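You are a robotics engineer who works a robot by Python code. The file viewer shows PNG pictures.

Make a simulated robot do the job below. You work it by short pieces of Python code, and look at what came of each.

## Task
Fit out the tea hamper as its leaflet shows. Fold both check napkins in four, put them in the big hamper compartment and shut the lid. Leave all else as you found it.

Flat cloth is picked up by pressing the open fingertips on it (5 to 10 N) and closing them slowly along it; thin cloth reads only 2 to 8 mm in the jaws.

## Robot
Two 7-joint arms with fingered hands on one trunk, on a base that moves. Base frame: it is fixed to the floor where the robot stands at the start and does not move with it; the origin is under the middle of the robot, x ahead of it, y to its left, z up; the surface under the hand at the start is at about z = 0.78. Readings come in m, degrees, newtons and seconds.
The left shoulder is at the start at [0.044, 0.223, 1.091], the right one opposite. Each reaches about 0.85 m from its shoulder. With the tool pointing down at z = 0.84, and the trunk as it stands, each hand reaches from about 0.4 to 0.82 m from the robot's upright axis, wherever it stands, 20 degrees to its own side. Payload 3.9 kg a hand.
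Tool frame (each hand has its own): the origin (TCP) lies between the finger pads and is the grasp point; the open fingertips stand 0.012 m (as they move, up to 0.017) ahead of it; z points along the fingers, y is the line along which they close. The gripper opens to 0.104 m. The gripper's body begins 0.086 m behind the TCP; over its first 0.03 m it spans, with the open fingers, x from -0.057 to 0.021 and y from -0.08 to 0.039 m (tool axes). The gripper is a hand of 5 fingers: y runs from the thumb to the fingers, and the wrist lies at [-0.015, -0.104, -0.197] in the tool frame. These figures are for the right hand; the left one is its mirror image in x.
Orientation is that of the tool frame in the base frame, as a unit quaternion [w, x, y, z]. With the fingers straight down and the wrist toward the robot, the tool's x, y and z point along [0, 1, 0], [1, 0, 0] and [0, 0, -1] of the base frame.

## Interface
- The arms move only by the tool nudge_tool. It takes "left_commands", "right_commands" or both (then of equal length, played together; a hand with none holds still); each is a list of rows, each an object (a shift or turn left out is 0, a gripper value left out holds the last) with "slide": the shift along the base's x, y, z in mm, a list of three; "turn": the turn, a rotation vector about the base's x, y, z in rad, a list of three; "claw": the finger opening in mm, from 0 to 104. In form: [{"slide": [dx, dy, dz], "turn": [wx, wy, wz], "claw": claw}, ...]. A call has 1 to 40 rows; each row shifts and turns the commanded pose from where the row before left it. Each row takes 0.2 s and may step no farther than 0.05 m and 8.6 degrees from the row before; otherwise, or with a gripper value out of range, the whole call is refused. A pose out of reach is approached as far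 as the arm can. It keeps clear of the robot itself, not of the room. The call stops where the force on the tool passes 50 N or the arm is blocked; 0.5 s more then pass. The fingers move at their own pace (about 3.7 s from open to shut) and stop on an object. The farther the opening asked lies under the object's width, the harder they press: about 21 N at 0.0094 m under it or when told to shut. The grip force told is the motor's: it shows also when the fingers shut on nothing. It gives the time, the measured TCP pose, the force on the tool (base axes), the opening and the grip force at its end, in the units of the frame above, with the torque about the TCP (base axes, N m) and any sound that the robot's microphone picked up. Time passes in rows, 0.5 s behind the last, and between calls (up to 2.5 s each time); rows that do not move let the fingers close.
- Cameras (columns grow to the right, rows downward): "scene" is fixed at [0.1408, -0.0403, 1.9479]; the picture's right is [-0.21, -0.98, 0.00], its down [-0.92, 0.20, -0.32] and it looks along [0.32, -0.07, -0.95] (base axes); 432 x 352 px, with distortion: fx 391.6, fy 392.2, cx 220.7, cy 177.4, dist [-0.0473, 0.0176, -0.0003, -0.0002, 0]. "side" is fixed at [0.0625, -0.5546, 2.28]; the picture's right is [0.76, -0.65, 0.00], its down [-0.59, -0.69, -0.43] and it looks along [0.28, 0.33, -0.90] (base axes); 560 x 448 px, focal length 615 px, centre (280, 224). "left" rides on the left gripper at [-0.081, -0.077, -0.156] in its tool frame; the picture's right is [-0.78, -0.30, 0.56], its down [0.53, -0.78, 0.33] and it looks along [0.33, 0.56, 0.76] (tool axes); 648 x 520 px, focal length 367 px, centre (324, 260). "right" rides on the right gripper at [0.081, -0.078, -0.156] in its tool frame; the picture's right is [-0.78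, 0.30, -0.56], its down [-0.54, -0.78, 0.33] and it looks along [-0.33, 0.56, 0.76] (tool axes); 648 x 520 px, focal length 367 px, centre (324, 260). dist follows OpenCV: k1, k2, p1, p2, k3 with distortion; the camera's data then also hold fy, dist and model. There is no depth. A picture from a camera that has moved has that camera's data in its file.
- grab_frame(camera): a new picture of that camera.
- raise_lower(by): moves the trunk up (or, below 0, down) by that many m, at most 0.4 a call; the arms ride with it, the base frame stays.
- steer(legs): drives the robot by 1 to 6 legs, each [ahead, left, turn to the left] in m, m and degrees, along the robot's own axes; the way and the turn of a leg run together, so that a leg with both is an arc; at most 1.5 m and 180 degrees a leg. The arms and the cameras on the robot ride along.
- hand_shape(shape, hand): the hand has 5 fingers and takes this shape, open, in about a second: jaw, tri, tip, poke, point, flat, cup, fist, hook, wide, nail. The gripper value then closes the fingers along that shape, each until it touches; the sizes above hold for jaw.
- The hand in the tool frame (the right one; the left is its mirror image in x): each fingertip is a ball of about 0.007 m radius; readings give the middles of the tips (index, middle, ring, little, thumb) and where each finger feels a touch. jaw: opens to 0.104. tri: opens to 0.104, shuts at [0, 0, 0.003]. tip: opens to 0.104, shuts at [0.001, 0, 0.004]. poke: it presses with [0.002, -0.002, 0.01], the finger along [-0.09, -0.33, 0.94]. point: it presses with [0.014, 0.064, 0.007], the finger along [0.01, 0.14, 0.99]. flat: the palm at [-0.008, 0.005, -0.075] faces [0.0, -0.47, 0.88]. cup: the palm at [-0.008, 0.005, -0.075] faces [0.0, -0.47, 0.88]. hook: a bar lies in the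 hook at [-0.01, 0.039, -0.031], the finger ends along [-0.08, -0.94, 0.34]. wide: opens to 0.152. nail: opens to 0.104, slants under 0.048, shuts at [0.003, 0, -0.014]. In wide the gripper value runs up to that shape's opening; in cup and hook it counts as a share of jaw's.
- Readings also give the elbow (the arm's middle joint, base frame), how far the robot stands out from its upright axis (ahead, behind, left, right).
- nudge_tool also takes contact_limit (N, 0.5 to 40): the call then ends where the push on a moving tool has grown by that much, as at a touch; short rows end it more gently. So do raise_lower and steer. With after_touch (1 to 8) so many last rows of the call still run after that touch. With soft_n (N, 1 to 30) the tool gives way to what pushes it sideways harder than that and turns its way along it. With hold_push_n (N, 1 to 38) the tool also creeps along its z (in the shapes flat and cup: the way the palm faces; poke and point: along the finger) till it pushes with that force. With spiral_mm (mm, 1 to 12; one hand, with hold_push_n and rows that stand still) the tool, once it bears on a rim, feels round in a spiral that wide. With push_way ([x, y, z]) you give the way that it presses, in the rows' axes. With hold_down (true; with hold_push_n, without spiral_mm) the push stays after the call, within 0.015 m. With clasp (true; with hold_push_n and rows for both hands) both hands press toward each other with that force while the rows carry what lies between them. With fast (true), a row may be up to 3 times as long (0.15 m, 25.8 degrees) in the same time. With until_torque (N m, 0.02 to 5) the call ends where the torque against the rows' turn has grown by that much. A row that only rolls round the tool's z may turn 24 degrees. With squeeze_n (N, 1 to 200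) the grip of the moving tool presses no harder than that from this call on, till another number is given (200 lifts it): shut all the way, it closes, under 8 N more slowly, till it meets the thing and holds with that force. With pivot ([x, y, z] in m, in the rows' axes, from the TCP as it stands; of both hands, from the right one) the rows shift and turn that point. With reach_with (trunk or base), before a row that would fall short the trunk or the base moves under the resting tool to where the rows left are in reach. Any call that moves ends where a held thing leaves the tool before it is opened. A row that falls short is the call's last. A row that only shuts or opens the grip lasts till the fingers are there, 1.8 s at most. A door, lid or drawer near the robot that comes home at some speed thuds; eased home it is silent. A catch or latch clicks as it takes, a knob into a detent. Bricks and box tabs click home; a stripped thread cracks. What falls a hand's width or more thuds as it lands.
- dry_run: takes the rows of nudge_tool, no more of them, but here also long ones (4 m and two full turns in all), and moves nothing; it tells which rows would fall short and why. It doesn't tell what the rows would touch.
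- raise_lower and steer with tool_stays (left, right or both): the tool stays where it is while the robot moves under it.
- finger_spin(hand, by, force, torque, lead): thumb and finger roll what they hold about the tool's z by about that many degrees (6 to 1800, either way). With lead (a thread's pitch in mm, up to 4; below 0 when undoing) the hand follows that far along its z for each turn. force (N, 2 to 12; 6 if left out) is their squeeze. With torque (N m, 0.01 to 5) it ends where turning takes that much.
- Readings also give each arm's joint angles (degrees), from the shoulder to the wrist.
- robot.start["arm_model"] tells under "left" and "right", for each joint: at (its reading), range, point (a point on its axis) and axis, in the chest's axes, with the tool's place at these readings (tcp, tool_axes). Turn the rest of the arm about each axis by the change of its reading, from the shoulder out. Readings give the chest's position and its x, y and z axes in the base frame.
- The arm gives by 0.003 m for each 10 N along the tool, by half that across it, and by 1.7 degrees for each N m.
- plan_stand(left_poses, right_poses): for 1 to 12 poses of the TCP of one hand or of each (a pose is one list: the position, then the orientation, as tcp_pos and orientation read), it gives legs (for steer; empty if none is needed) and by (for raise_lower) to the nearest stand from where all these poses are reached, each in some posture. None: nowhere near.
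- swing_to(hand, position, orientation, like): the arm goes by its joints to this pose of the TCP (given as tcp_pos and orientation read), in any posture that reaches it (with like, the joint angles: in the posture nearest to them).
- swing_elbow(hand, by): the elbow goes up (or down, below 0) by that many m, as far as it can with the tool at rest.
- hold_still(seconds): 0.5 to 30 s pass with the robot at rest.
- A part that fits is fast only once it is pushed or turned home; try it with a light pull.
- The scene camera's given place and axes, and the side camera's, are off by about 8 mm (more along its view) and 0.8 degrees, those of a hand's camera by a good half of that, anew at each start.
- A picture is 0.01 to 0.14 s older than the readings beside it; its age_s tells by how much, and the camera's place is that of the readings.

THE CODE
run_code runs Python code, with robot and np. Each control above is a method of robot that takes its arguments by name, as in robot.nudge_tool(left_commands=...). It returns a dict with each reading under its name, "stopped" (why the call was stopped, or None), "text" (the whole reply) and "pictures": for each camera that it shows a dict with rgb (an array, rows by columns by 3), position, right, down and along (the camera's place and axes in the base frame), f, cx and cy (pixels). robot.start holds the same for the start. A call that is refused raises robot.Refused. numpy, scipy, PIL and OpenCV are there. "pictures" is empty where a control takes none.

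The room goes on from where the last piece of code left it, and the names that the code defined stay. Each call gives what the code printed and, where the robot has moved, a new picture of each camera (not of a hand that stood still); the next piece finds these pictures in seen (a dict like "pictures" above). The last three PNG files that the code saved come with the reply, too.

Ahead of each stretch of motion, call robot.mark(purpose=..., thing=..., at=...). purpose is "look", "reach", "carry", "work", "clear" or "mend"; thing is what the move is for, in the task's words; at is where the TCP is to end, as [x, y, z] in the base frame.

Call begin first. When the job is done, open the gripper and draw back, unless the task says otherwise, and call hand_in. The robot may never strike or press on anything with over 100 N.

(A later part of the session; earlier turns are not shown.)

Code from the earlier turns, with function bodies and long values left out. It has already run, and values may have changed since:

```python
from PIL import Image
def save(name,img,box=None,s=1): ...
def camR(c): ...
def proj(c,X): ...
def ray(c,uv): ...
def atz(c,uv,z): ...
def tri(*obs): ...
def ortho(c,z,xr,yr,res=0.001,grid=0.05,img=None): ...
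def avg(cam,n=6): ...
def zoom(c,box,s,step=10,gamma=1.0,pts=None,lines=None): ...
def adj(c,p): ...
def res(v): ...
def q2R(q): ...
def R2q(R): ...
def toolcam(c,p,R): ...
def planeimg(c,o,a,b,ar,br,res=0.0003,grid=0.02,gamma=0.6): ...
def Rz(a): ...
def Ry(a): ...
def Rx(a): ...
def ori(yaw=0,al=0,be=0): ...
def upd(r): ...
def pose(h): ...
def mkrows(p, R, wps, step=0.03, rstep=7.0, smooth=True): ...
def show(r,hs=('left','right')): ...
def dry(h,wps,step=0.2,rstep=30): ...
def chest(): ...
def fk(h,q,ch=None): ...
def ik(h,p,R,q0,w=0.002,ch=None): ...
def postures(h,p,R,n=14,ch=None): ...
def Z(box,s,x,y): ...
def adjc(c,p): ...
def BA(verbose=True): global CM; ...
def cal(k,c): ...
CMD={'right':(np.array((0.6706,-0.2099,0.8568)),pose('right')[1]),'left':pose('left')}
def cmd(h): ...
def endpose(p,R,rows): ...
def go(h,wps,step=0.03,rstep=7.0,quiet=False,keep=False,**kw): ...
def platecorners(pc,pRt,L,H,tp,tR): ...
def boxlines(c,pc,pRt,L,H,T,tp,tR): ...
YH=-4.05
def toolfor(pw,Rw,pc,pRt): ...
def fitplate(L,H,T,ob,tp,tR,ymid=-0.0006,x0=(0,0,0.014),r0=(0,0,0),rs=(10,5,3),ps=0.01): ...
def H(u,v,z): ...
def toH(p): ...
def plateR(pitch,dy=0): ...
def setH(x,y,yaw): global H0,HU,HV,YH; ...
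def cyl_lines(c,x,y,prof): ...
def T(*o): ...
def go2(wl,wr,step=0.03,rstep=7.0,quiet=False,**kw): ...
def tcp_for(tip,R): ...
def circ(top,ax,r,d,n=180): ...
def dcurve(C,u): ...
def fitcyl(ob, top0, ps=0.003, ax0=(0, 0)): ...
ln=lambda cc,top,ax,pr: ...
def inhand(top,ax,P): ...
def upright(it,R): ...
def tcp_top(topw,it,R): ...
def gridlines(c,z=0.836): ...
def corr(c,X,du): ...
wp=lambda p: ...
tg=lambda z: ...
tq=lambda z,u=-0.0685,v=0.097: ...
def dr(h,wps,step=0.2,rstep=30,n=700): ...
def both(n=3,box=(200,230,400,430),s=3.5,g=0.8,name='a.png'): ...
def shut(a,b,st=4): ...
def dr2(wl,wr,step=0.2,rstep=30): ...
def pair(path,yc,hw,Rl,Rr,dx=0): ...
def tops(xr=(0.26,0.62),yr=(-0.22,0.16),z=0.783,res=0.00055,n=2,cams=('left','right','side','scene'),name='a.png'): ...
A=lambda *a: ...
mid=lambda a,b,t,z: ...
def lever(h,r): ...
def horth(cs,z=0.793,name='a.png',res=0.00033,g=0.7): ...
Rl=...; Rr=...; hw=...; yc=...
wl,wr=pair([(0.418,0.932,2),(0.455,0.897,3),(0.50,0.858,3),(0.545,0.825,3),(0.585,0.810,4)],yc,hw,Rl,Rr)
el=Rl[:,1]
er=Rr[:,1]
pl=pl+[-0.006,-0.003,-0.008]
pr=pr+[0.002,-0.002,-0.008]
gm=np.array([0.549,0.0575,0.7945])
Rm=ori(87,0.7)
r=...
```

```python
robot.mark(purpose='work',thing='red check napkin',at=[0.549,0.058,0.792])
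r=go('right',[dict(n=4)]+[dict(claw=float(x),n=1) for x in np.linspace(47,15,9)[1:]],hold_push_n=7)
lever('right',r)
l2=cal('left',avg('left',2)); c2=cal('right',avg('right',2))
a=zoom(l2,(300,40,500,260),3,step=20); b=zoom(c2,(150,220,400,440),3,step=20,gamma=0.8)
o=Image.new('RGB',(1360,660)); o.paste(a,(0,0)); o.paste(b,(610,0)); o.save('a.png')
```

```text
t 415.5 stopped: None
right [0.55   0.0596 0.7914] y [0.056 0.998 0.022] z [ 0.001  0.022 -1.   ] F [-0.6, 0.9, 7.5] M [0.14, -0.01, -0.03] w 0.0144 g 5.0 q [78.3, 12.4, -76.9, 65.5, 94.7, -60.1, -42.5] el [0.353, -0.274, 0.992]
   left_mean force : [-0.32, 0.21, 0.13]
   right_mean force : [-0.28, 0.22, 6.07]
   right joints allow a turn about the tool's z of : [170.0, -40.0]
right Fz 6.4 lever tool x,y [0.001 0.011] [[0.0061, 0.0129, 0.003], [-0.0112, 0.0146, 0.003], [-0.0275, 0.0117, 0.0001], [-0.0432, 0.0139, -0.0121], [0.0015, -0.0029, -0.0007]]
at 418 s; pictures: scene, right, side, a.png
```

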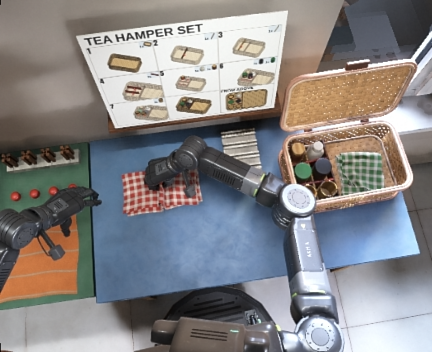

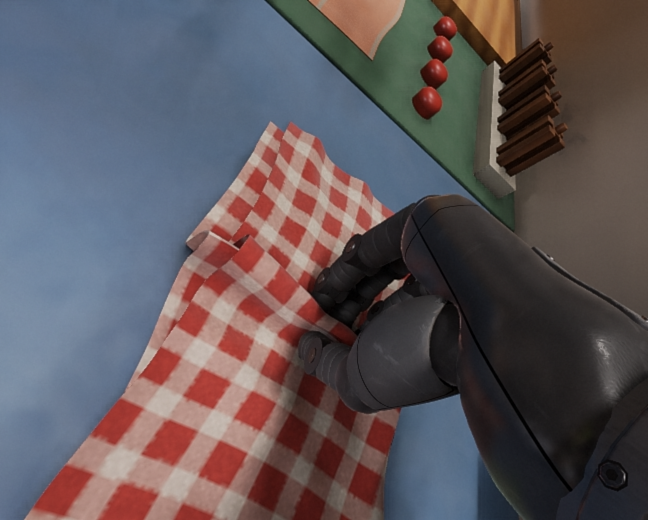

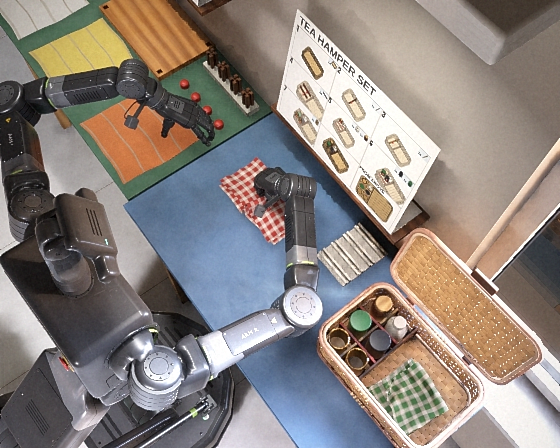

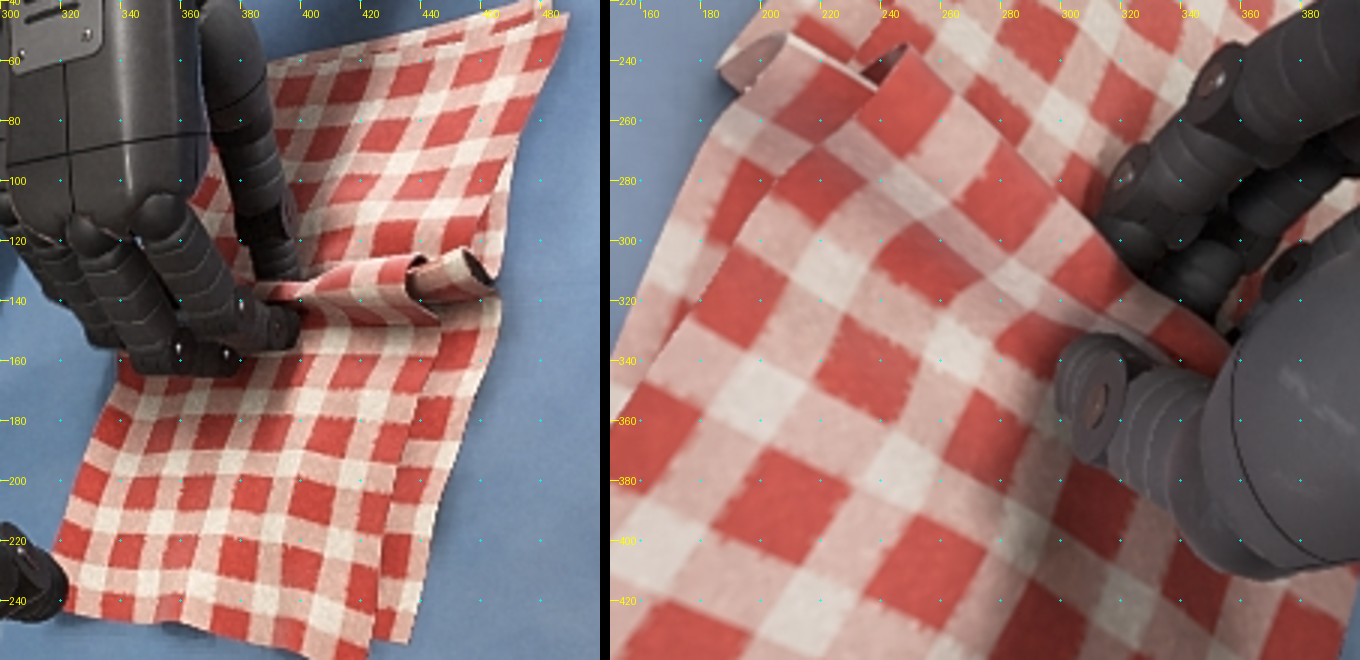

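```python
r=go('right',[dict(claw=0,n=1),dict(n=3)],hold_push_n=6)
p0=cmd('right')[0]
r=go('right',[dict(p=p0+[0,0,0.018],n=3,claw=0),dict(p=p0+[-0.012,0,0.06],n=3),dict(p=p0+[-0.035,-0.003,0.115],R=ori(85),n=3),dict(p=[0.485,0.045,0.96],R=ori(80),n=4)])
l2=cal('left',avg('left',2)); c2=cal('right',avg('right',2))
a=zoom(l2,(330,0,648,260),2.3,step=20); b=zoom(c2,(130,190,430,490),2.3,step=20,gamma=0.8)
o=Image.new('RGB',(1440,702)); o.paste(a,(0,0)); o.paste(b,(740,0)); o.save('a.png')
```

```text
t 421.5 stopped: None
right [0.5488 0.0587 0.7919] y [0.056 0.998 0.02 ] z [ 0.001  0.02  -1.   ] F [-1.6, -0.7, 7.6] M [0.16, 0.05, 0.02] w 0.0081 g 20.5 q [78.3, 12.6, -76.9, 65.9, 94.6, -60.2, -42.2] el [0.352, -0.276, 0.992]
   left_mean force : [-0.27, 0.13, 0.11]
   right_mean force : [-0.38, -0.05, 6.55]
   right joints allow a turn about the tool's z of : [170.0, -40.0]
t 425.0 stopped: None
right [0.4854 0.0443 0.9566] y [ 0.169  0.986 -0.006] z [ 0.001 -0.006 -1.   ] F [-0.1, -0.2, -0.5] M [0.05, 0.0, -0.01] w 0.0036 g 21.0 q [92.8, 21.6, -73.0, 91.1, 93.8, -69.6, -12.0] el [0.355, -0.326, 1.075]
   right joints allow a turn about the tool's z of : [190.0, -90.0]
at 427 s; pictures: scene, right, side, a.png
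```

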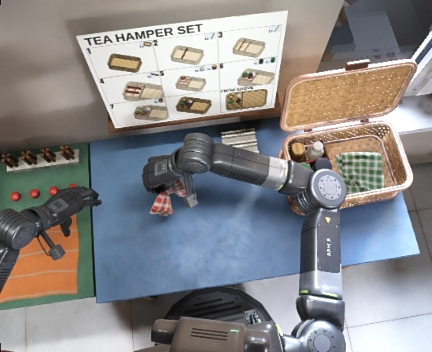

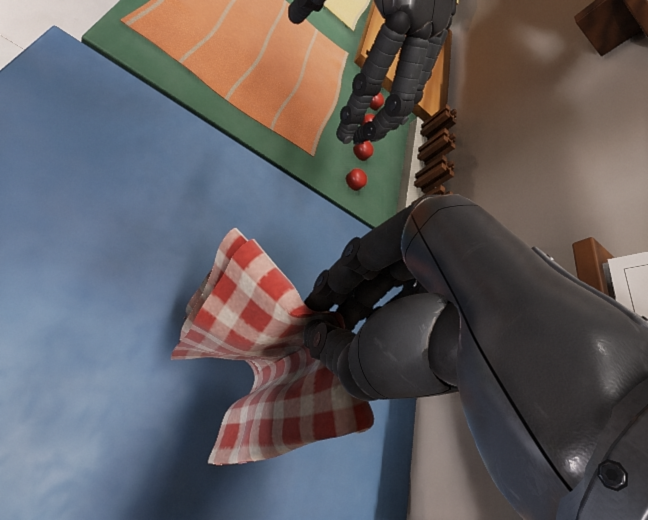

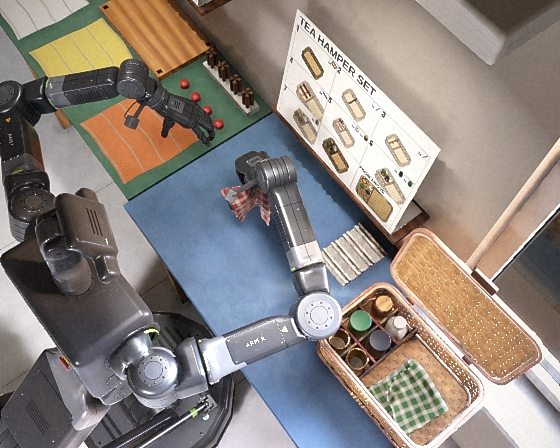

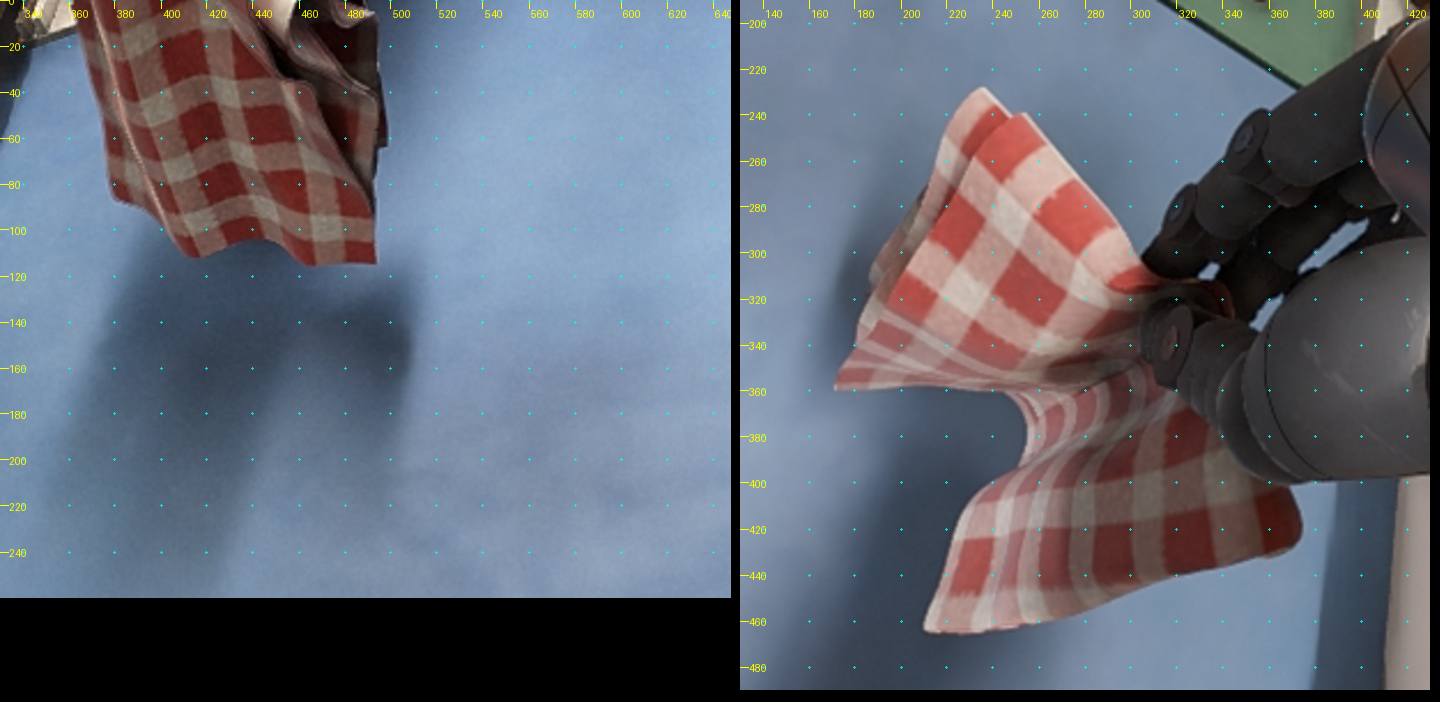

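```python
P=pose('right')
a=atz(c2,A(238,230),0.938); b=atz(c2,A(373,425),0.938); ang=np.degrees(np.arctan2(*(b-a)[[1,0]])); print(a,b,np.linalg.norm(a-b),ang,(a+b)/2-P[0])
a2=atz(c2,A(171,359),0.825); b2=atz(c2,A(210,464),0.825); print(a2,b2,np.degrees(np.arctan2(*(b2-a2)[[1,0]])))
yw=80+(-91.4-ang); print(yw)
robot.mark(purpose='carry',thing='red check napkin',at=[float(x) for x in H(0.045,-0.10,0.815)])
r=go('right',[dict(p=[0.42,-0.08,0.985],R=ori(80+(yw-80)*0.25),step=0.035),dict(p=[0.36,-0.23,1.01],R=ori(80+(yw-80)*0.55),step=0.035),dict(p=[0.32,-0.40,1.015],R=ori(80+(yw-80)*0.85),step=0.035),dict(p=H(-0.17,-0.09,0.98),R=ori(yw),step=0.03),
              dict(p=H(-0.135,-0.10,0.96),n=3),dict(p=H(-0.06,-0.10,0.94),R=ori(yw,4),n=5)])
c2=cal('right',avg('right',2)); sc2=cal('scene',avg('scene',3))
im=ortho(sc2,0.89,(0.30,0.62),(-0.72,-0.40),res=0.0004,grid=0.02); im.save('a.png')
```

```text
[0.4324 0.091  0.938 ] [0.5407 0.0112 0.938 ] 0.13451919093535494 -36.42185857345487 [ 0.0011  0.0068 -0.0186]
[0.4421 0.0358 0.825 ] [ 0.4919 -0.0248  0.825 ] -50.59915157926393
25.021858573454864
t 435.1 stopped: None
right [ 0.4224 -0.5579  0.936 ] y [0.903 0.424 0.067] z [ 0.063  0.024 -0.998] F [-0.3, 0.0, -0.6] M [0.03, -0.06, 0.0] w 0.0036 g 20.5 q [91.0, 96.1, -78.8, 86.7, 114.7, -62.4, -39.6] el [0.028, -0.551, 1.097]
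   right joints allow a turn about the tool's z of : [130.0, -80.0]
at 438 s; pictures: scene, right, side, a.png
```

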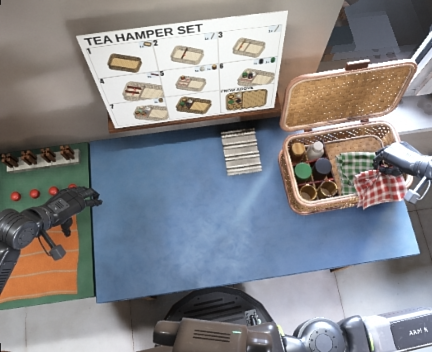

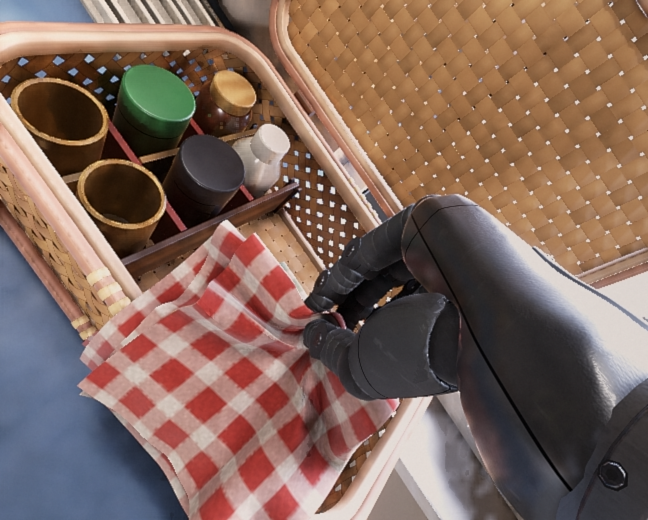

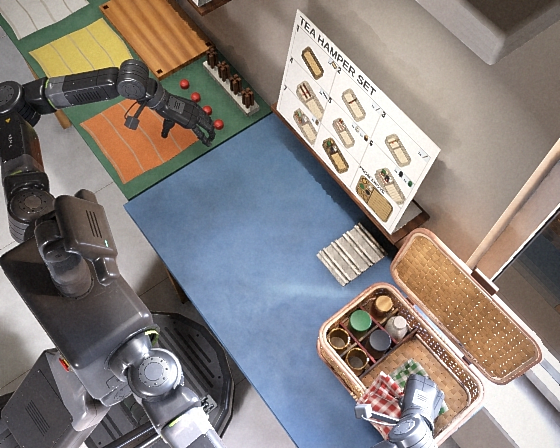

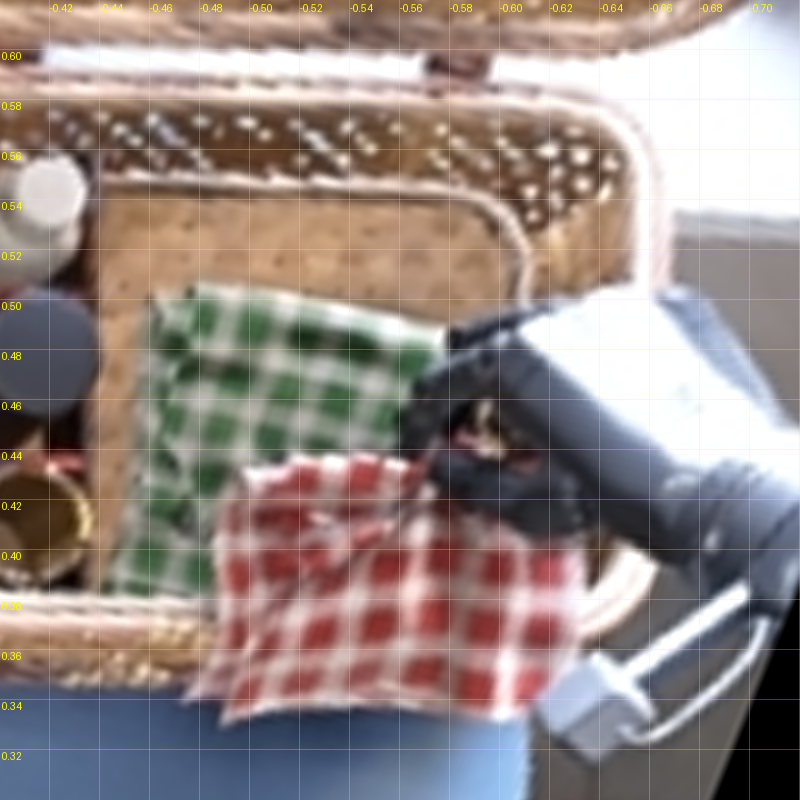

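```python
v0=-0.100
r=go('right',[dict(p=H(-0.025,v0,0.91),R=ori(yw-1,8),n=3),dict(p=H(0.007,v0,0.868),R=ori(yw-2,13),n=4)],quiet=True)
r=go('right',[dict(p=H(0.034,v0,0.838),R=ori(yw-2,16),n=3),dict(p=H(0.044,v0,0.822),n=2)],contact_limit=4)
sc2=cal('scene',avg('scene',4)); c2=cal('right',avg('right',3))
horth([c2,sc2],z=0.80)
```

```text
t 445.0 stopped: None
right [ 0.5266 -0.5601  0.818 ] y [0.884 0.38  0.271] z [ 0.251  0.103 -0.963] F [-0.1, 0.1, -0.5] M [0.02, -0.03, 0.0] w 0.0036 g 21.8 q [75.9, 80.2, -86.3, 66.6, 144.0, -38.8, -68.4] el [0.114, -0.543, 1.067]
   right joints allow a turn about the tool's z of : [10.0, -50.0]
at 449 s; pictures: scene, right, side, a.png
```

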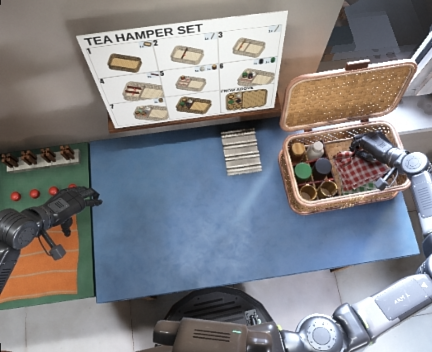

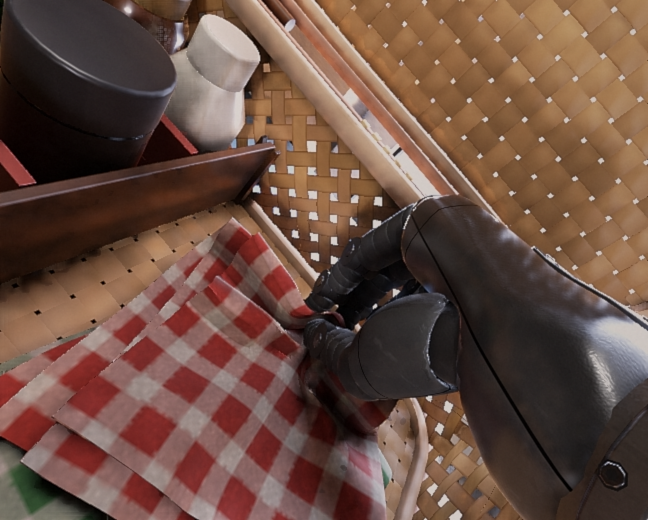

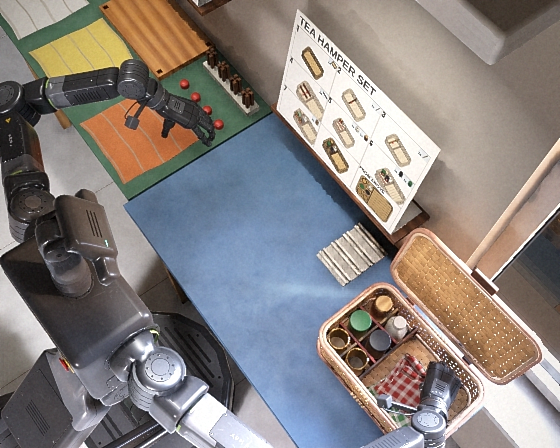

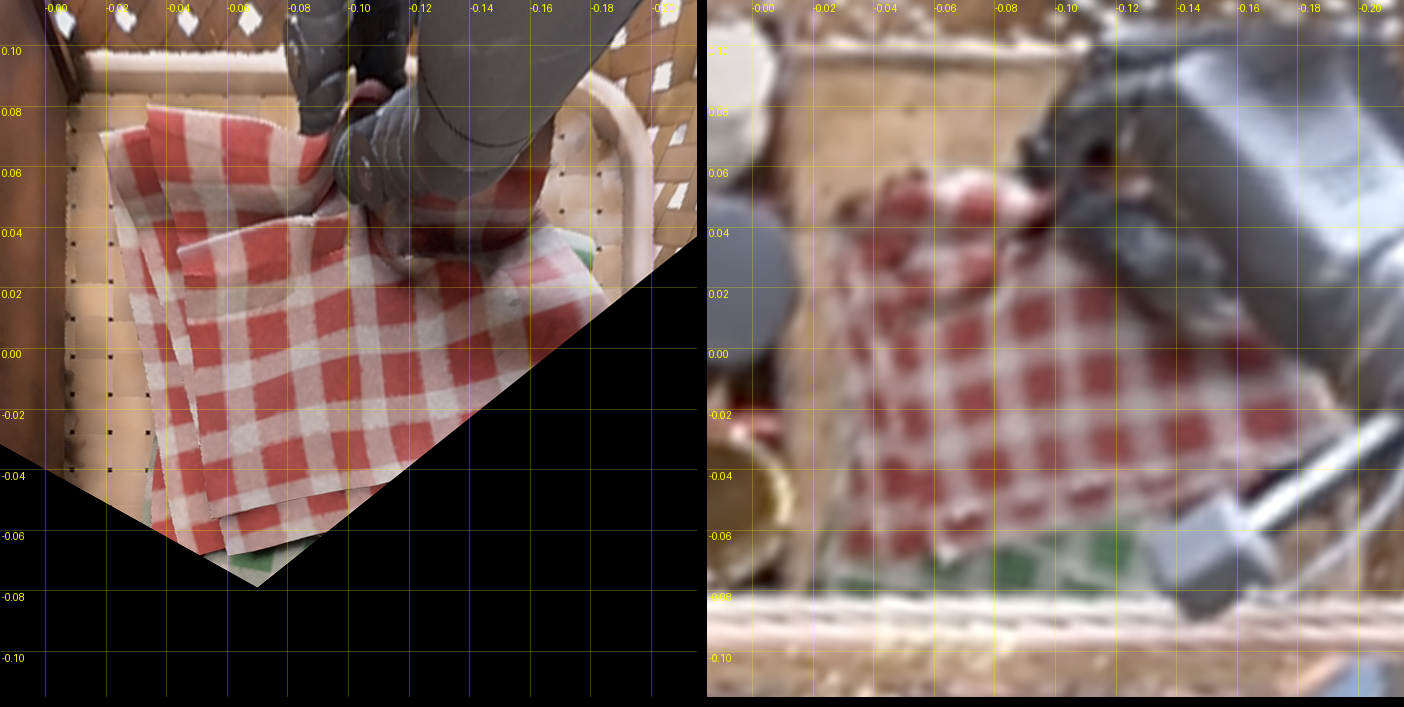

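```python
CMD['right']=pose('right'); p0,R=cmd('right'); ey=ori(23)[:,1]
robot.mark(purpose='clear',thing='red check napkin',at=[float(x) for x in H(0.0,-0.095,0.93)])
r=go('right',[dict(p=p0+[0,0,-0.002]-ey*0.002,n=1),dict(p=p0+[0,0,-0.001]-ey*0.008,claw=28,n=5),dict(p=p0-ey*0.008+[0,0,0.03],n=3),dict(p=H(0.01,-0.095,0.925),R=ori(21,6),n=3)])
c2=cal('right',avg('right',3)); sc2=cal('scene',avg('scene',4)); horth([c2,sc2],z=0.80)
```

```text
t 452.9 stopped: None
right [ 0.4915 -0.5541  0.9253] y [0.931 0.351 0.105] z [ 0.098  0.039 -0.994] F [0.2, -0.2, -0.4] M [0.05, 0.03, 0.03] w 0.0269 g 0.0 q [89.8, 86.3, -79.0, 78.2, 111.9, -56.9, -35.0] el [0.084, -0.549, 1.091]
   right joints allow a turn about the tool's z of : [200.0, -70.0]
at 457 s; pictures: scene, right, side, a.png
```

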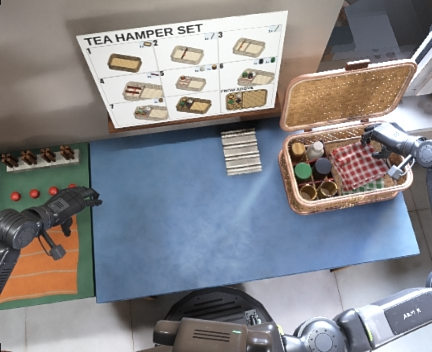

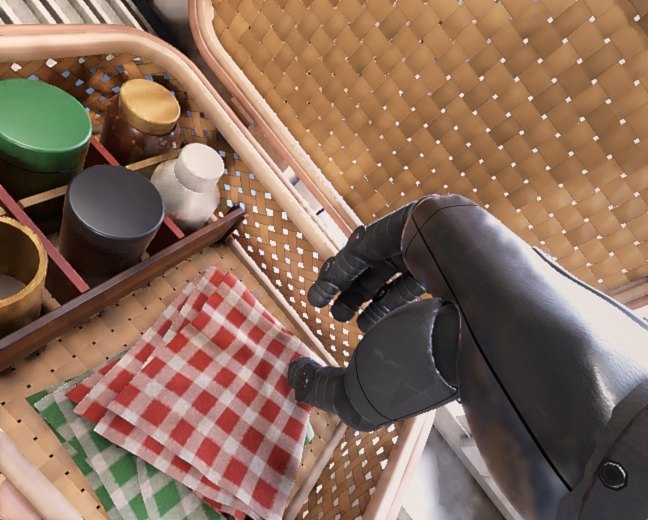

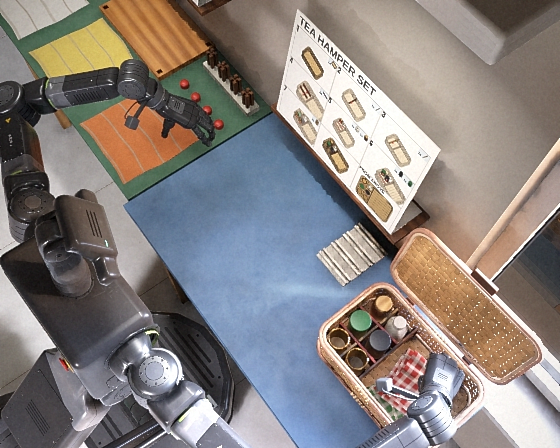

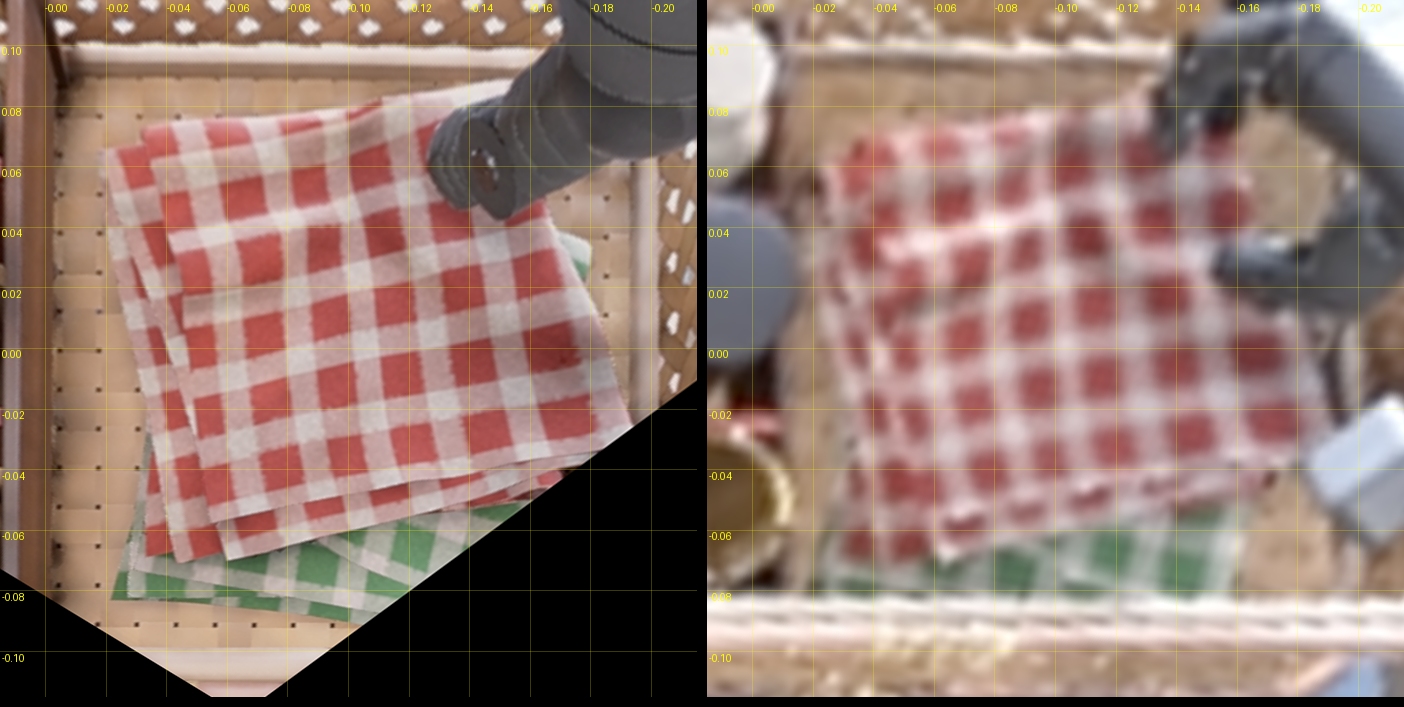

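```python
s2=cal('side',avg('side',10)); sc2=cal('scene',avg('scene',10))
zoom(s2,(380,215,560,400),5.5,step=10).save('a.png'); zoom(sc2,(270,45,432,150),8,step=10).save('b.png')
a=zoom(s2,(465,255,510,305),13,step=5); b=zoom(sc2,(338,50,380,85),17,step=5)
o=Image.new('RGB',(1310,650)); o.paste(a,(0,0)); o.paste(b,(595,0)); o.save('c.png')
```

```text
at 469 s; pictures: a.png, b.png, c.png
```

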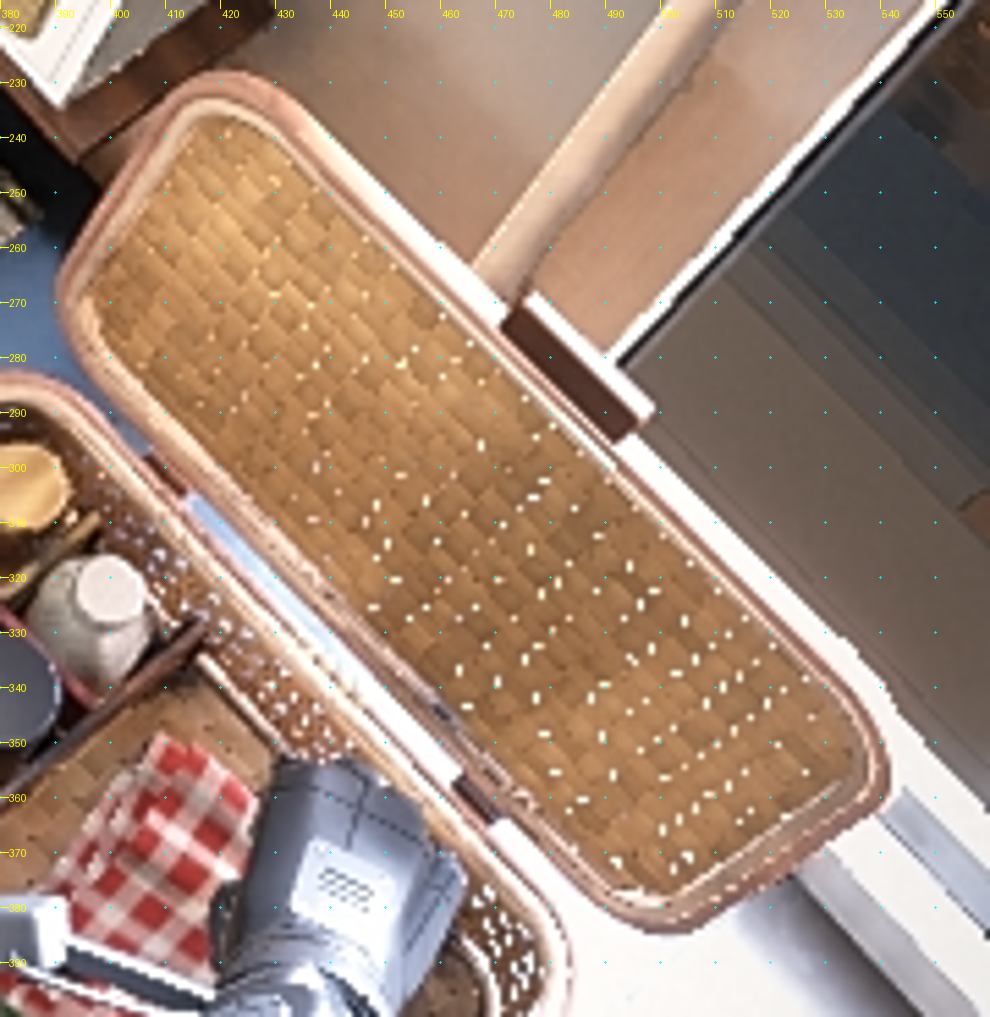

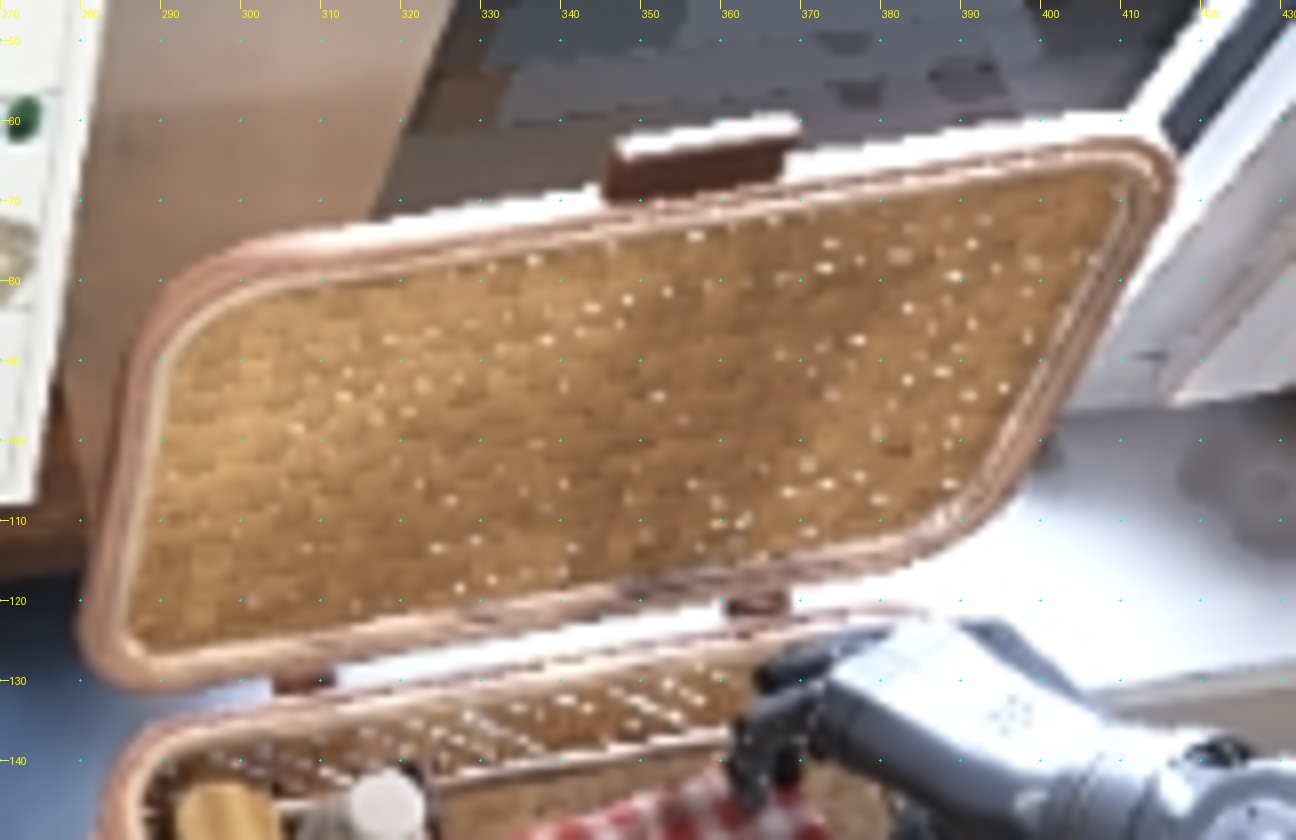

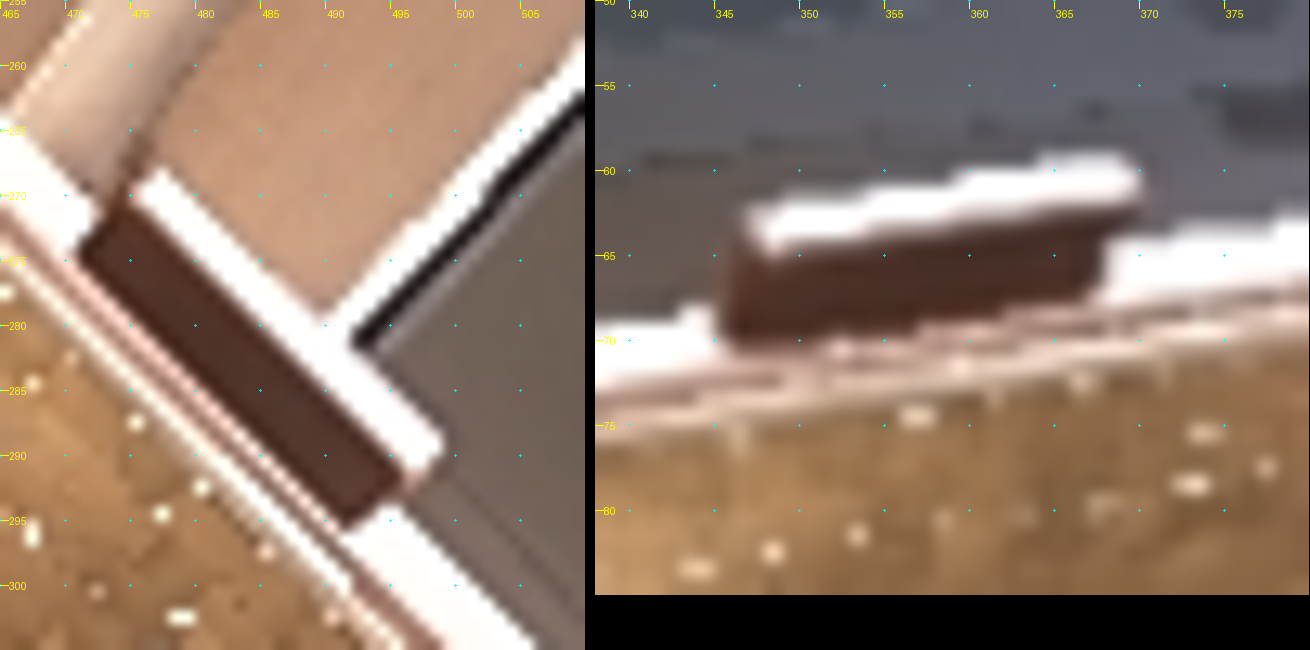

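```python
pts={'top-left under':((475.2,270.2),(348,65)),'top-right under':((496,291.5),(370,62.3)),'base-left':((471,275),(345.5,70.7)),'base-right':((491.8,296),(367.6,67.5)),'top-left outer':((477.5,268),(346.8,62.3)),'top-right outer':((499.3,289.3),(369,58.8)),'hingeL':((410,302),(308,130.5)),'hingeR':((466,361.5),(364.7,120.5))}
X={}
for k,(a,b) in pts.items():
    X[k],e=tri((s2,A(*a)),(sc2,A(*b))); print(k,X[k],toH(X[k]),e)
c2=cal('right',avg('right',3)); zoom(c2,(180,60,420,280),4,step=10).save('a.png')
```

```text
top-left under [ 0.649  -0.4715  1.1295] [ 0.165  -0.0094  1.1295] [[-0.0, 0.1], [-0.0, -0.1]]
top-right under [ 0.6452 -0.5278  1.1305] [ 0.1626 -0.0659  1.1305] [[-0.2, 0.2], [-0.0, -0.2]]
base-left [ 0.6468 -0.4712  1.1073] [ 0.1628 -0.0092  1.1073] [[0.1, -0.2], [0.0, 0.2]]
base-right [ 0.6427 -0.528   1.1107] [ 0.1601 -0.0661  1.1107] [[0.1, -0.1], [0.0, 0.1]]
top-left outer [ 0.6569 -0.4712  1.1291] [ 0.1728 -0.009   1.1291] [[0.1, -0.2], [0.0, 0.2]]
top-right outer [ 0.6548 -0.5289  1.1302] [ 0.1722 -0.0667  1.1302] [[0.1, -0.2], [0.0, 0.2]]
hingeL [ 0.6004 -0.4071  0.8812] [0.1149 0.0538 0.8812] [[0.3, -0.4], [0.1, 0.4]]
hingeR [ 0.5963 -0.5879  0.8802] [ 0.1151 -0.1271  0.8802] [[0.6, -0.7], [0.2, 0.6]]
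at 472 s; pictures: a.png
```

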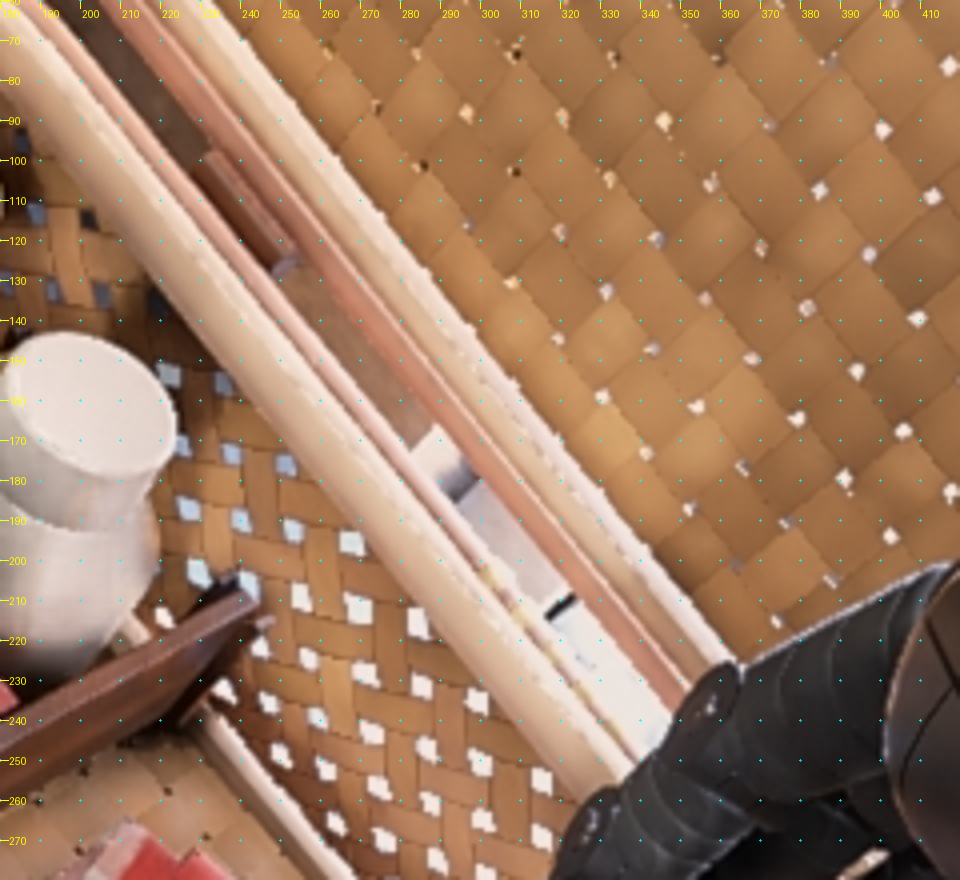

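```python
uh,zh=0.117,0.883; vt=-0.031
TH=[96,85,75,60,40,20,8,0]; RT=[0.227,0.232,0.238,0.240,0.240,0.241,0.244,0.2455]; AL=[15,19,23,29,38,45,49,52]
thumb=np.array([0,-0.025,0.0028])
def lidpose(th,yaw=YH):
    r_=np.interp(-th,[-t for t in TH],RT); al=np.interp(-th,[-t for t in TH],AL); t=np.radians(th); n=-0.003
    u=uh-r_*np.cos(t)+n*np.sin(t); z=zh+r_*np.sin(t)+n*np.cos(t)
    R=ori(yaw,al); return dict(p=H(u,vt,z)-R@thumb,R=R)
for t in TH: w=lidpose(t); print(t,w['p'],toH(w['p']+w['R']@np.array([0,0.024,0.004])))
w0=lidpose(96); up=H(np.sin(np.radians(10)),0,np.cos(np.radians(10)))-H(0,0,0)
r=dr('right',[dict(p=[0.52,-0.52,1.05],R=ori(10,12)),dict(p=[0.56,-0.50,1.15],R=ori(2,15)),dict(p=w0['p']+up*0.045,R=w0['R'])]+[lidpose(t) for t in TH]+[dict(p=lidpose(0)['p']+[-0.03,0,-0.003])])
print(robot.start['arm_model']['right']['range'])
```

```text
96 [ 0.6447 -0.4929  1.1182] [ 0.1854 -0.031   1.1206]
85 [ 0.6    -0.4918  1.1246] [ 0.1405 -0.031   1.1287]
75 [ 0.5579 -0.4908  1.1245] [ 0.0981 -0.031   1.1302]
60 [ 0.4984 -0.4894  1.1039] [ 0.0378 -0.031   1.1121]
40 [ 0.4328 -0.4877  1.0526] [-0.0294 -0.031   1.0642]
20 [ 0.3888 -0.4867  0.9823] [-0.075  -0.031   0.9964]
8 [ 0.3728 -0.4863  0.9347] [-0.092  -0.031   0.9502]
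0 [ 0.3683 -0.4862  0.9014] [-0.0974 -0.031   0.9179]
right 12 every row is in reach

[[-66.0, 170.0], [-23.0, 147.0], [-147.0, 147.0], [2.0, 144.0], [-164.0, 164.0], [-115.0, 115.0], [-172.0, 172.0]]
at 474 s; pictures: scene, side
```

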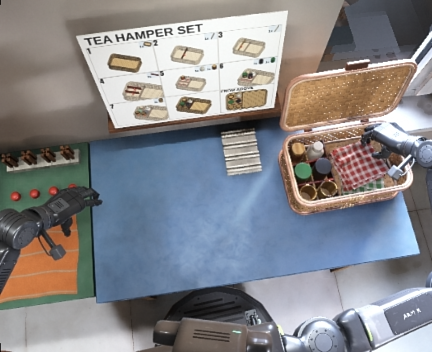

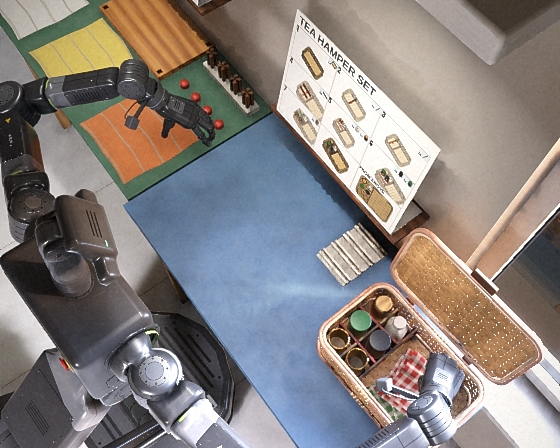

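```python
CMD['right']=pose('right')
robot.mark(purpose='reach',thing='hamper lid',at=[float(x) for x in w0['p']])
r=go('right',[dict(p=[0.515,-0.525,1.05],R=ori(10,12),claw=34,step=0.035),dict(p=[0.56,-0.503,1.14],R=ori(2,15),step=0.03),dict(p=[0.61,-0.495,1.162],R=w0['R'],n=2),dict(p=w0['p']+[0,0,0.042],n=2)])
print(r['right_fingertips'])
c2=cal('right',avg('right',3))
box=[H(0.1625,-0.009,1.109),H(0.164,-0.009,1.130),H(0.164,-0.066,1.130),H(0.1625,-0.066,1.109)]
box2=[H(0.164,-0.009,1.130),H(0.1725,-0.009,1.1295),H(0.1725,-0.066,1.1295),H(0.164,-0.066,1.130)]
zoom(c2,(150,200,450,480),3.3,step=20,gamma=0.7,lines=[proj(c2,np.array(box)),proj(c2,np.array(box2))]).save('a.png')
```

```text
t 478.3 stopped: None
right [ 0.6455 -0.4916  1.1606] y [ 0.965 -0.019  0.262] z [ 0.262 -0.004 -0.965] F [0.1, 0.1, -0.6] M [0.0, -0.03, -0.01] w 0.0322 g 0.0 q [117.6, 54.7, -75.8, 54.8, 81.2, -70.1, 0.3] el [0.234, -0.479, 1.166]
   right joints allow a turn about the tool's z of : [90.0, -30.0]
[[0.0056, 0.0241, 0.0041], [-0.0113, 0.0241, 0.004], [-0.0272, 0.0256, -0.0001], [-0.0416, 0.0272, -0.0114], [-0.0002, -0.0247, 0.0023]]
at 480 s; pictures: scene, right, side, a.png
```

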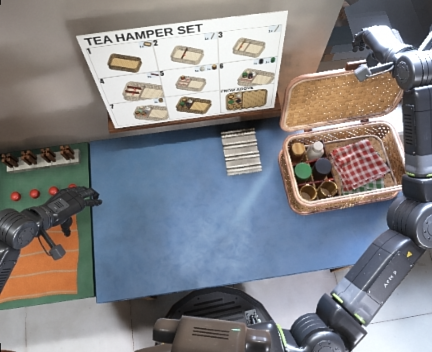

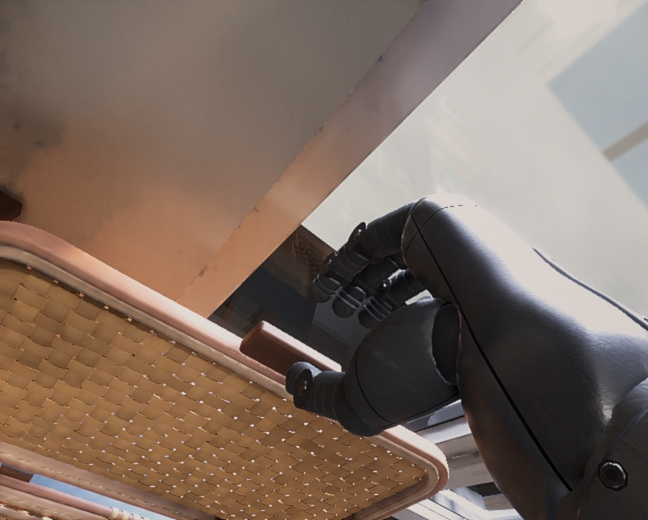

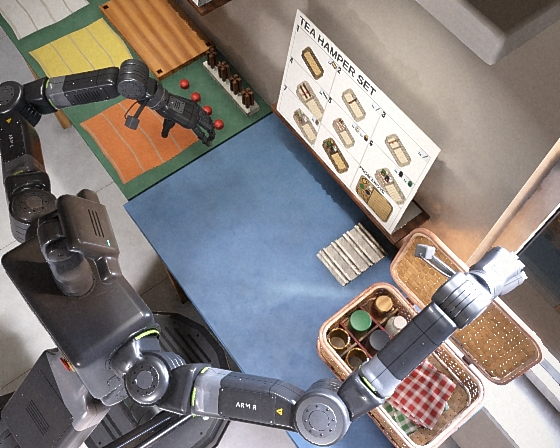

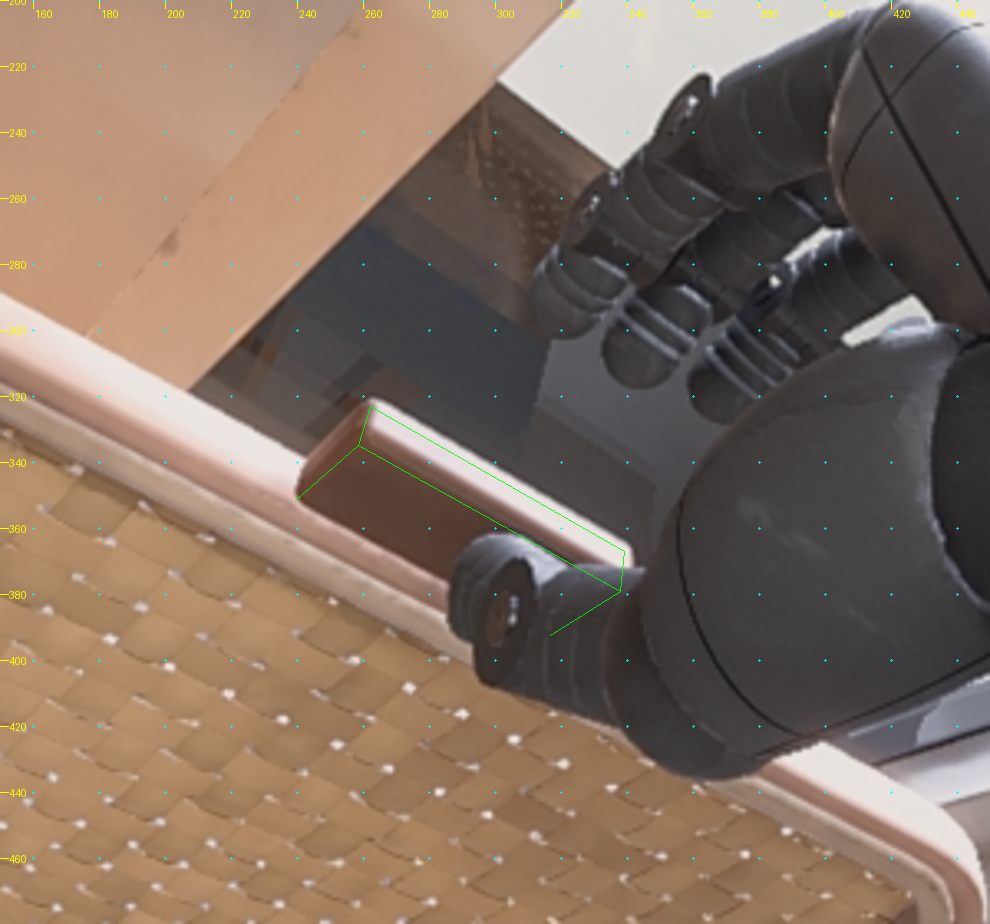

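```python
w=lidpose(96)
r=go('right',[dict(p=w['p'],R=w['R'],step=0.015)],contact_limit=3)
if not r.get('stopped'):
    robot.mark(purpose='work',thing='hamper lid',at=[float(x) for x in lidpose(0)['p']])
    r=go('right',[dict(lidpose(t),n=1) for t in np.arange(93,77,-3.)],contact_limit=3)
c2=cal('right',avg('right',2)); zoom(c2,(150,200,450,480),3.3,step=20,gamma=0.7).save('a.png')
```

```text
t 484.4 stopped: None
right [ 0.6461 -0.4919  1.1179] y [ 0.965 -0.022  0.262] z [ 0.262 -0.004 -0.965] F [0.4, 0.1, -0.5] M [0.0, 0.03, 0.0] w 0.0322 g 0.1 q [112.1, 58.8, -75.5, 61.4, 80.7, -65.8, 3.2] el [0.223, -0.493, 1.143]
   right joints allow a turn about the tool's z of : [100.0, -40.0]
t 488.1 stopped: None
right [ 0.5709 -0.4905  1.1247] y [ 0.927 -0.018  0.375] z [ 0.375 -0.009 -0.927] F [0.1, 0.2, -0.6] M [-0.01, -0.05, -0.02] w 0.0322 g 0.1 q [110.9, 75.9, -74.3, 86.9, 79.3, -61.8, 13.0] el [0.138, -0.536, 1.12]
   right joints allow a turn about the tool's z of : [150.0, -80.0]
at 490 s; pictures: scene, right, side, a.png
```

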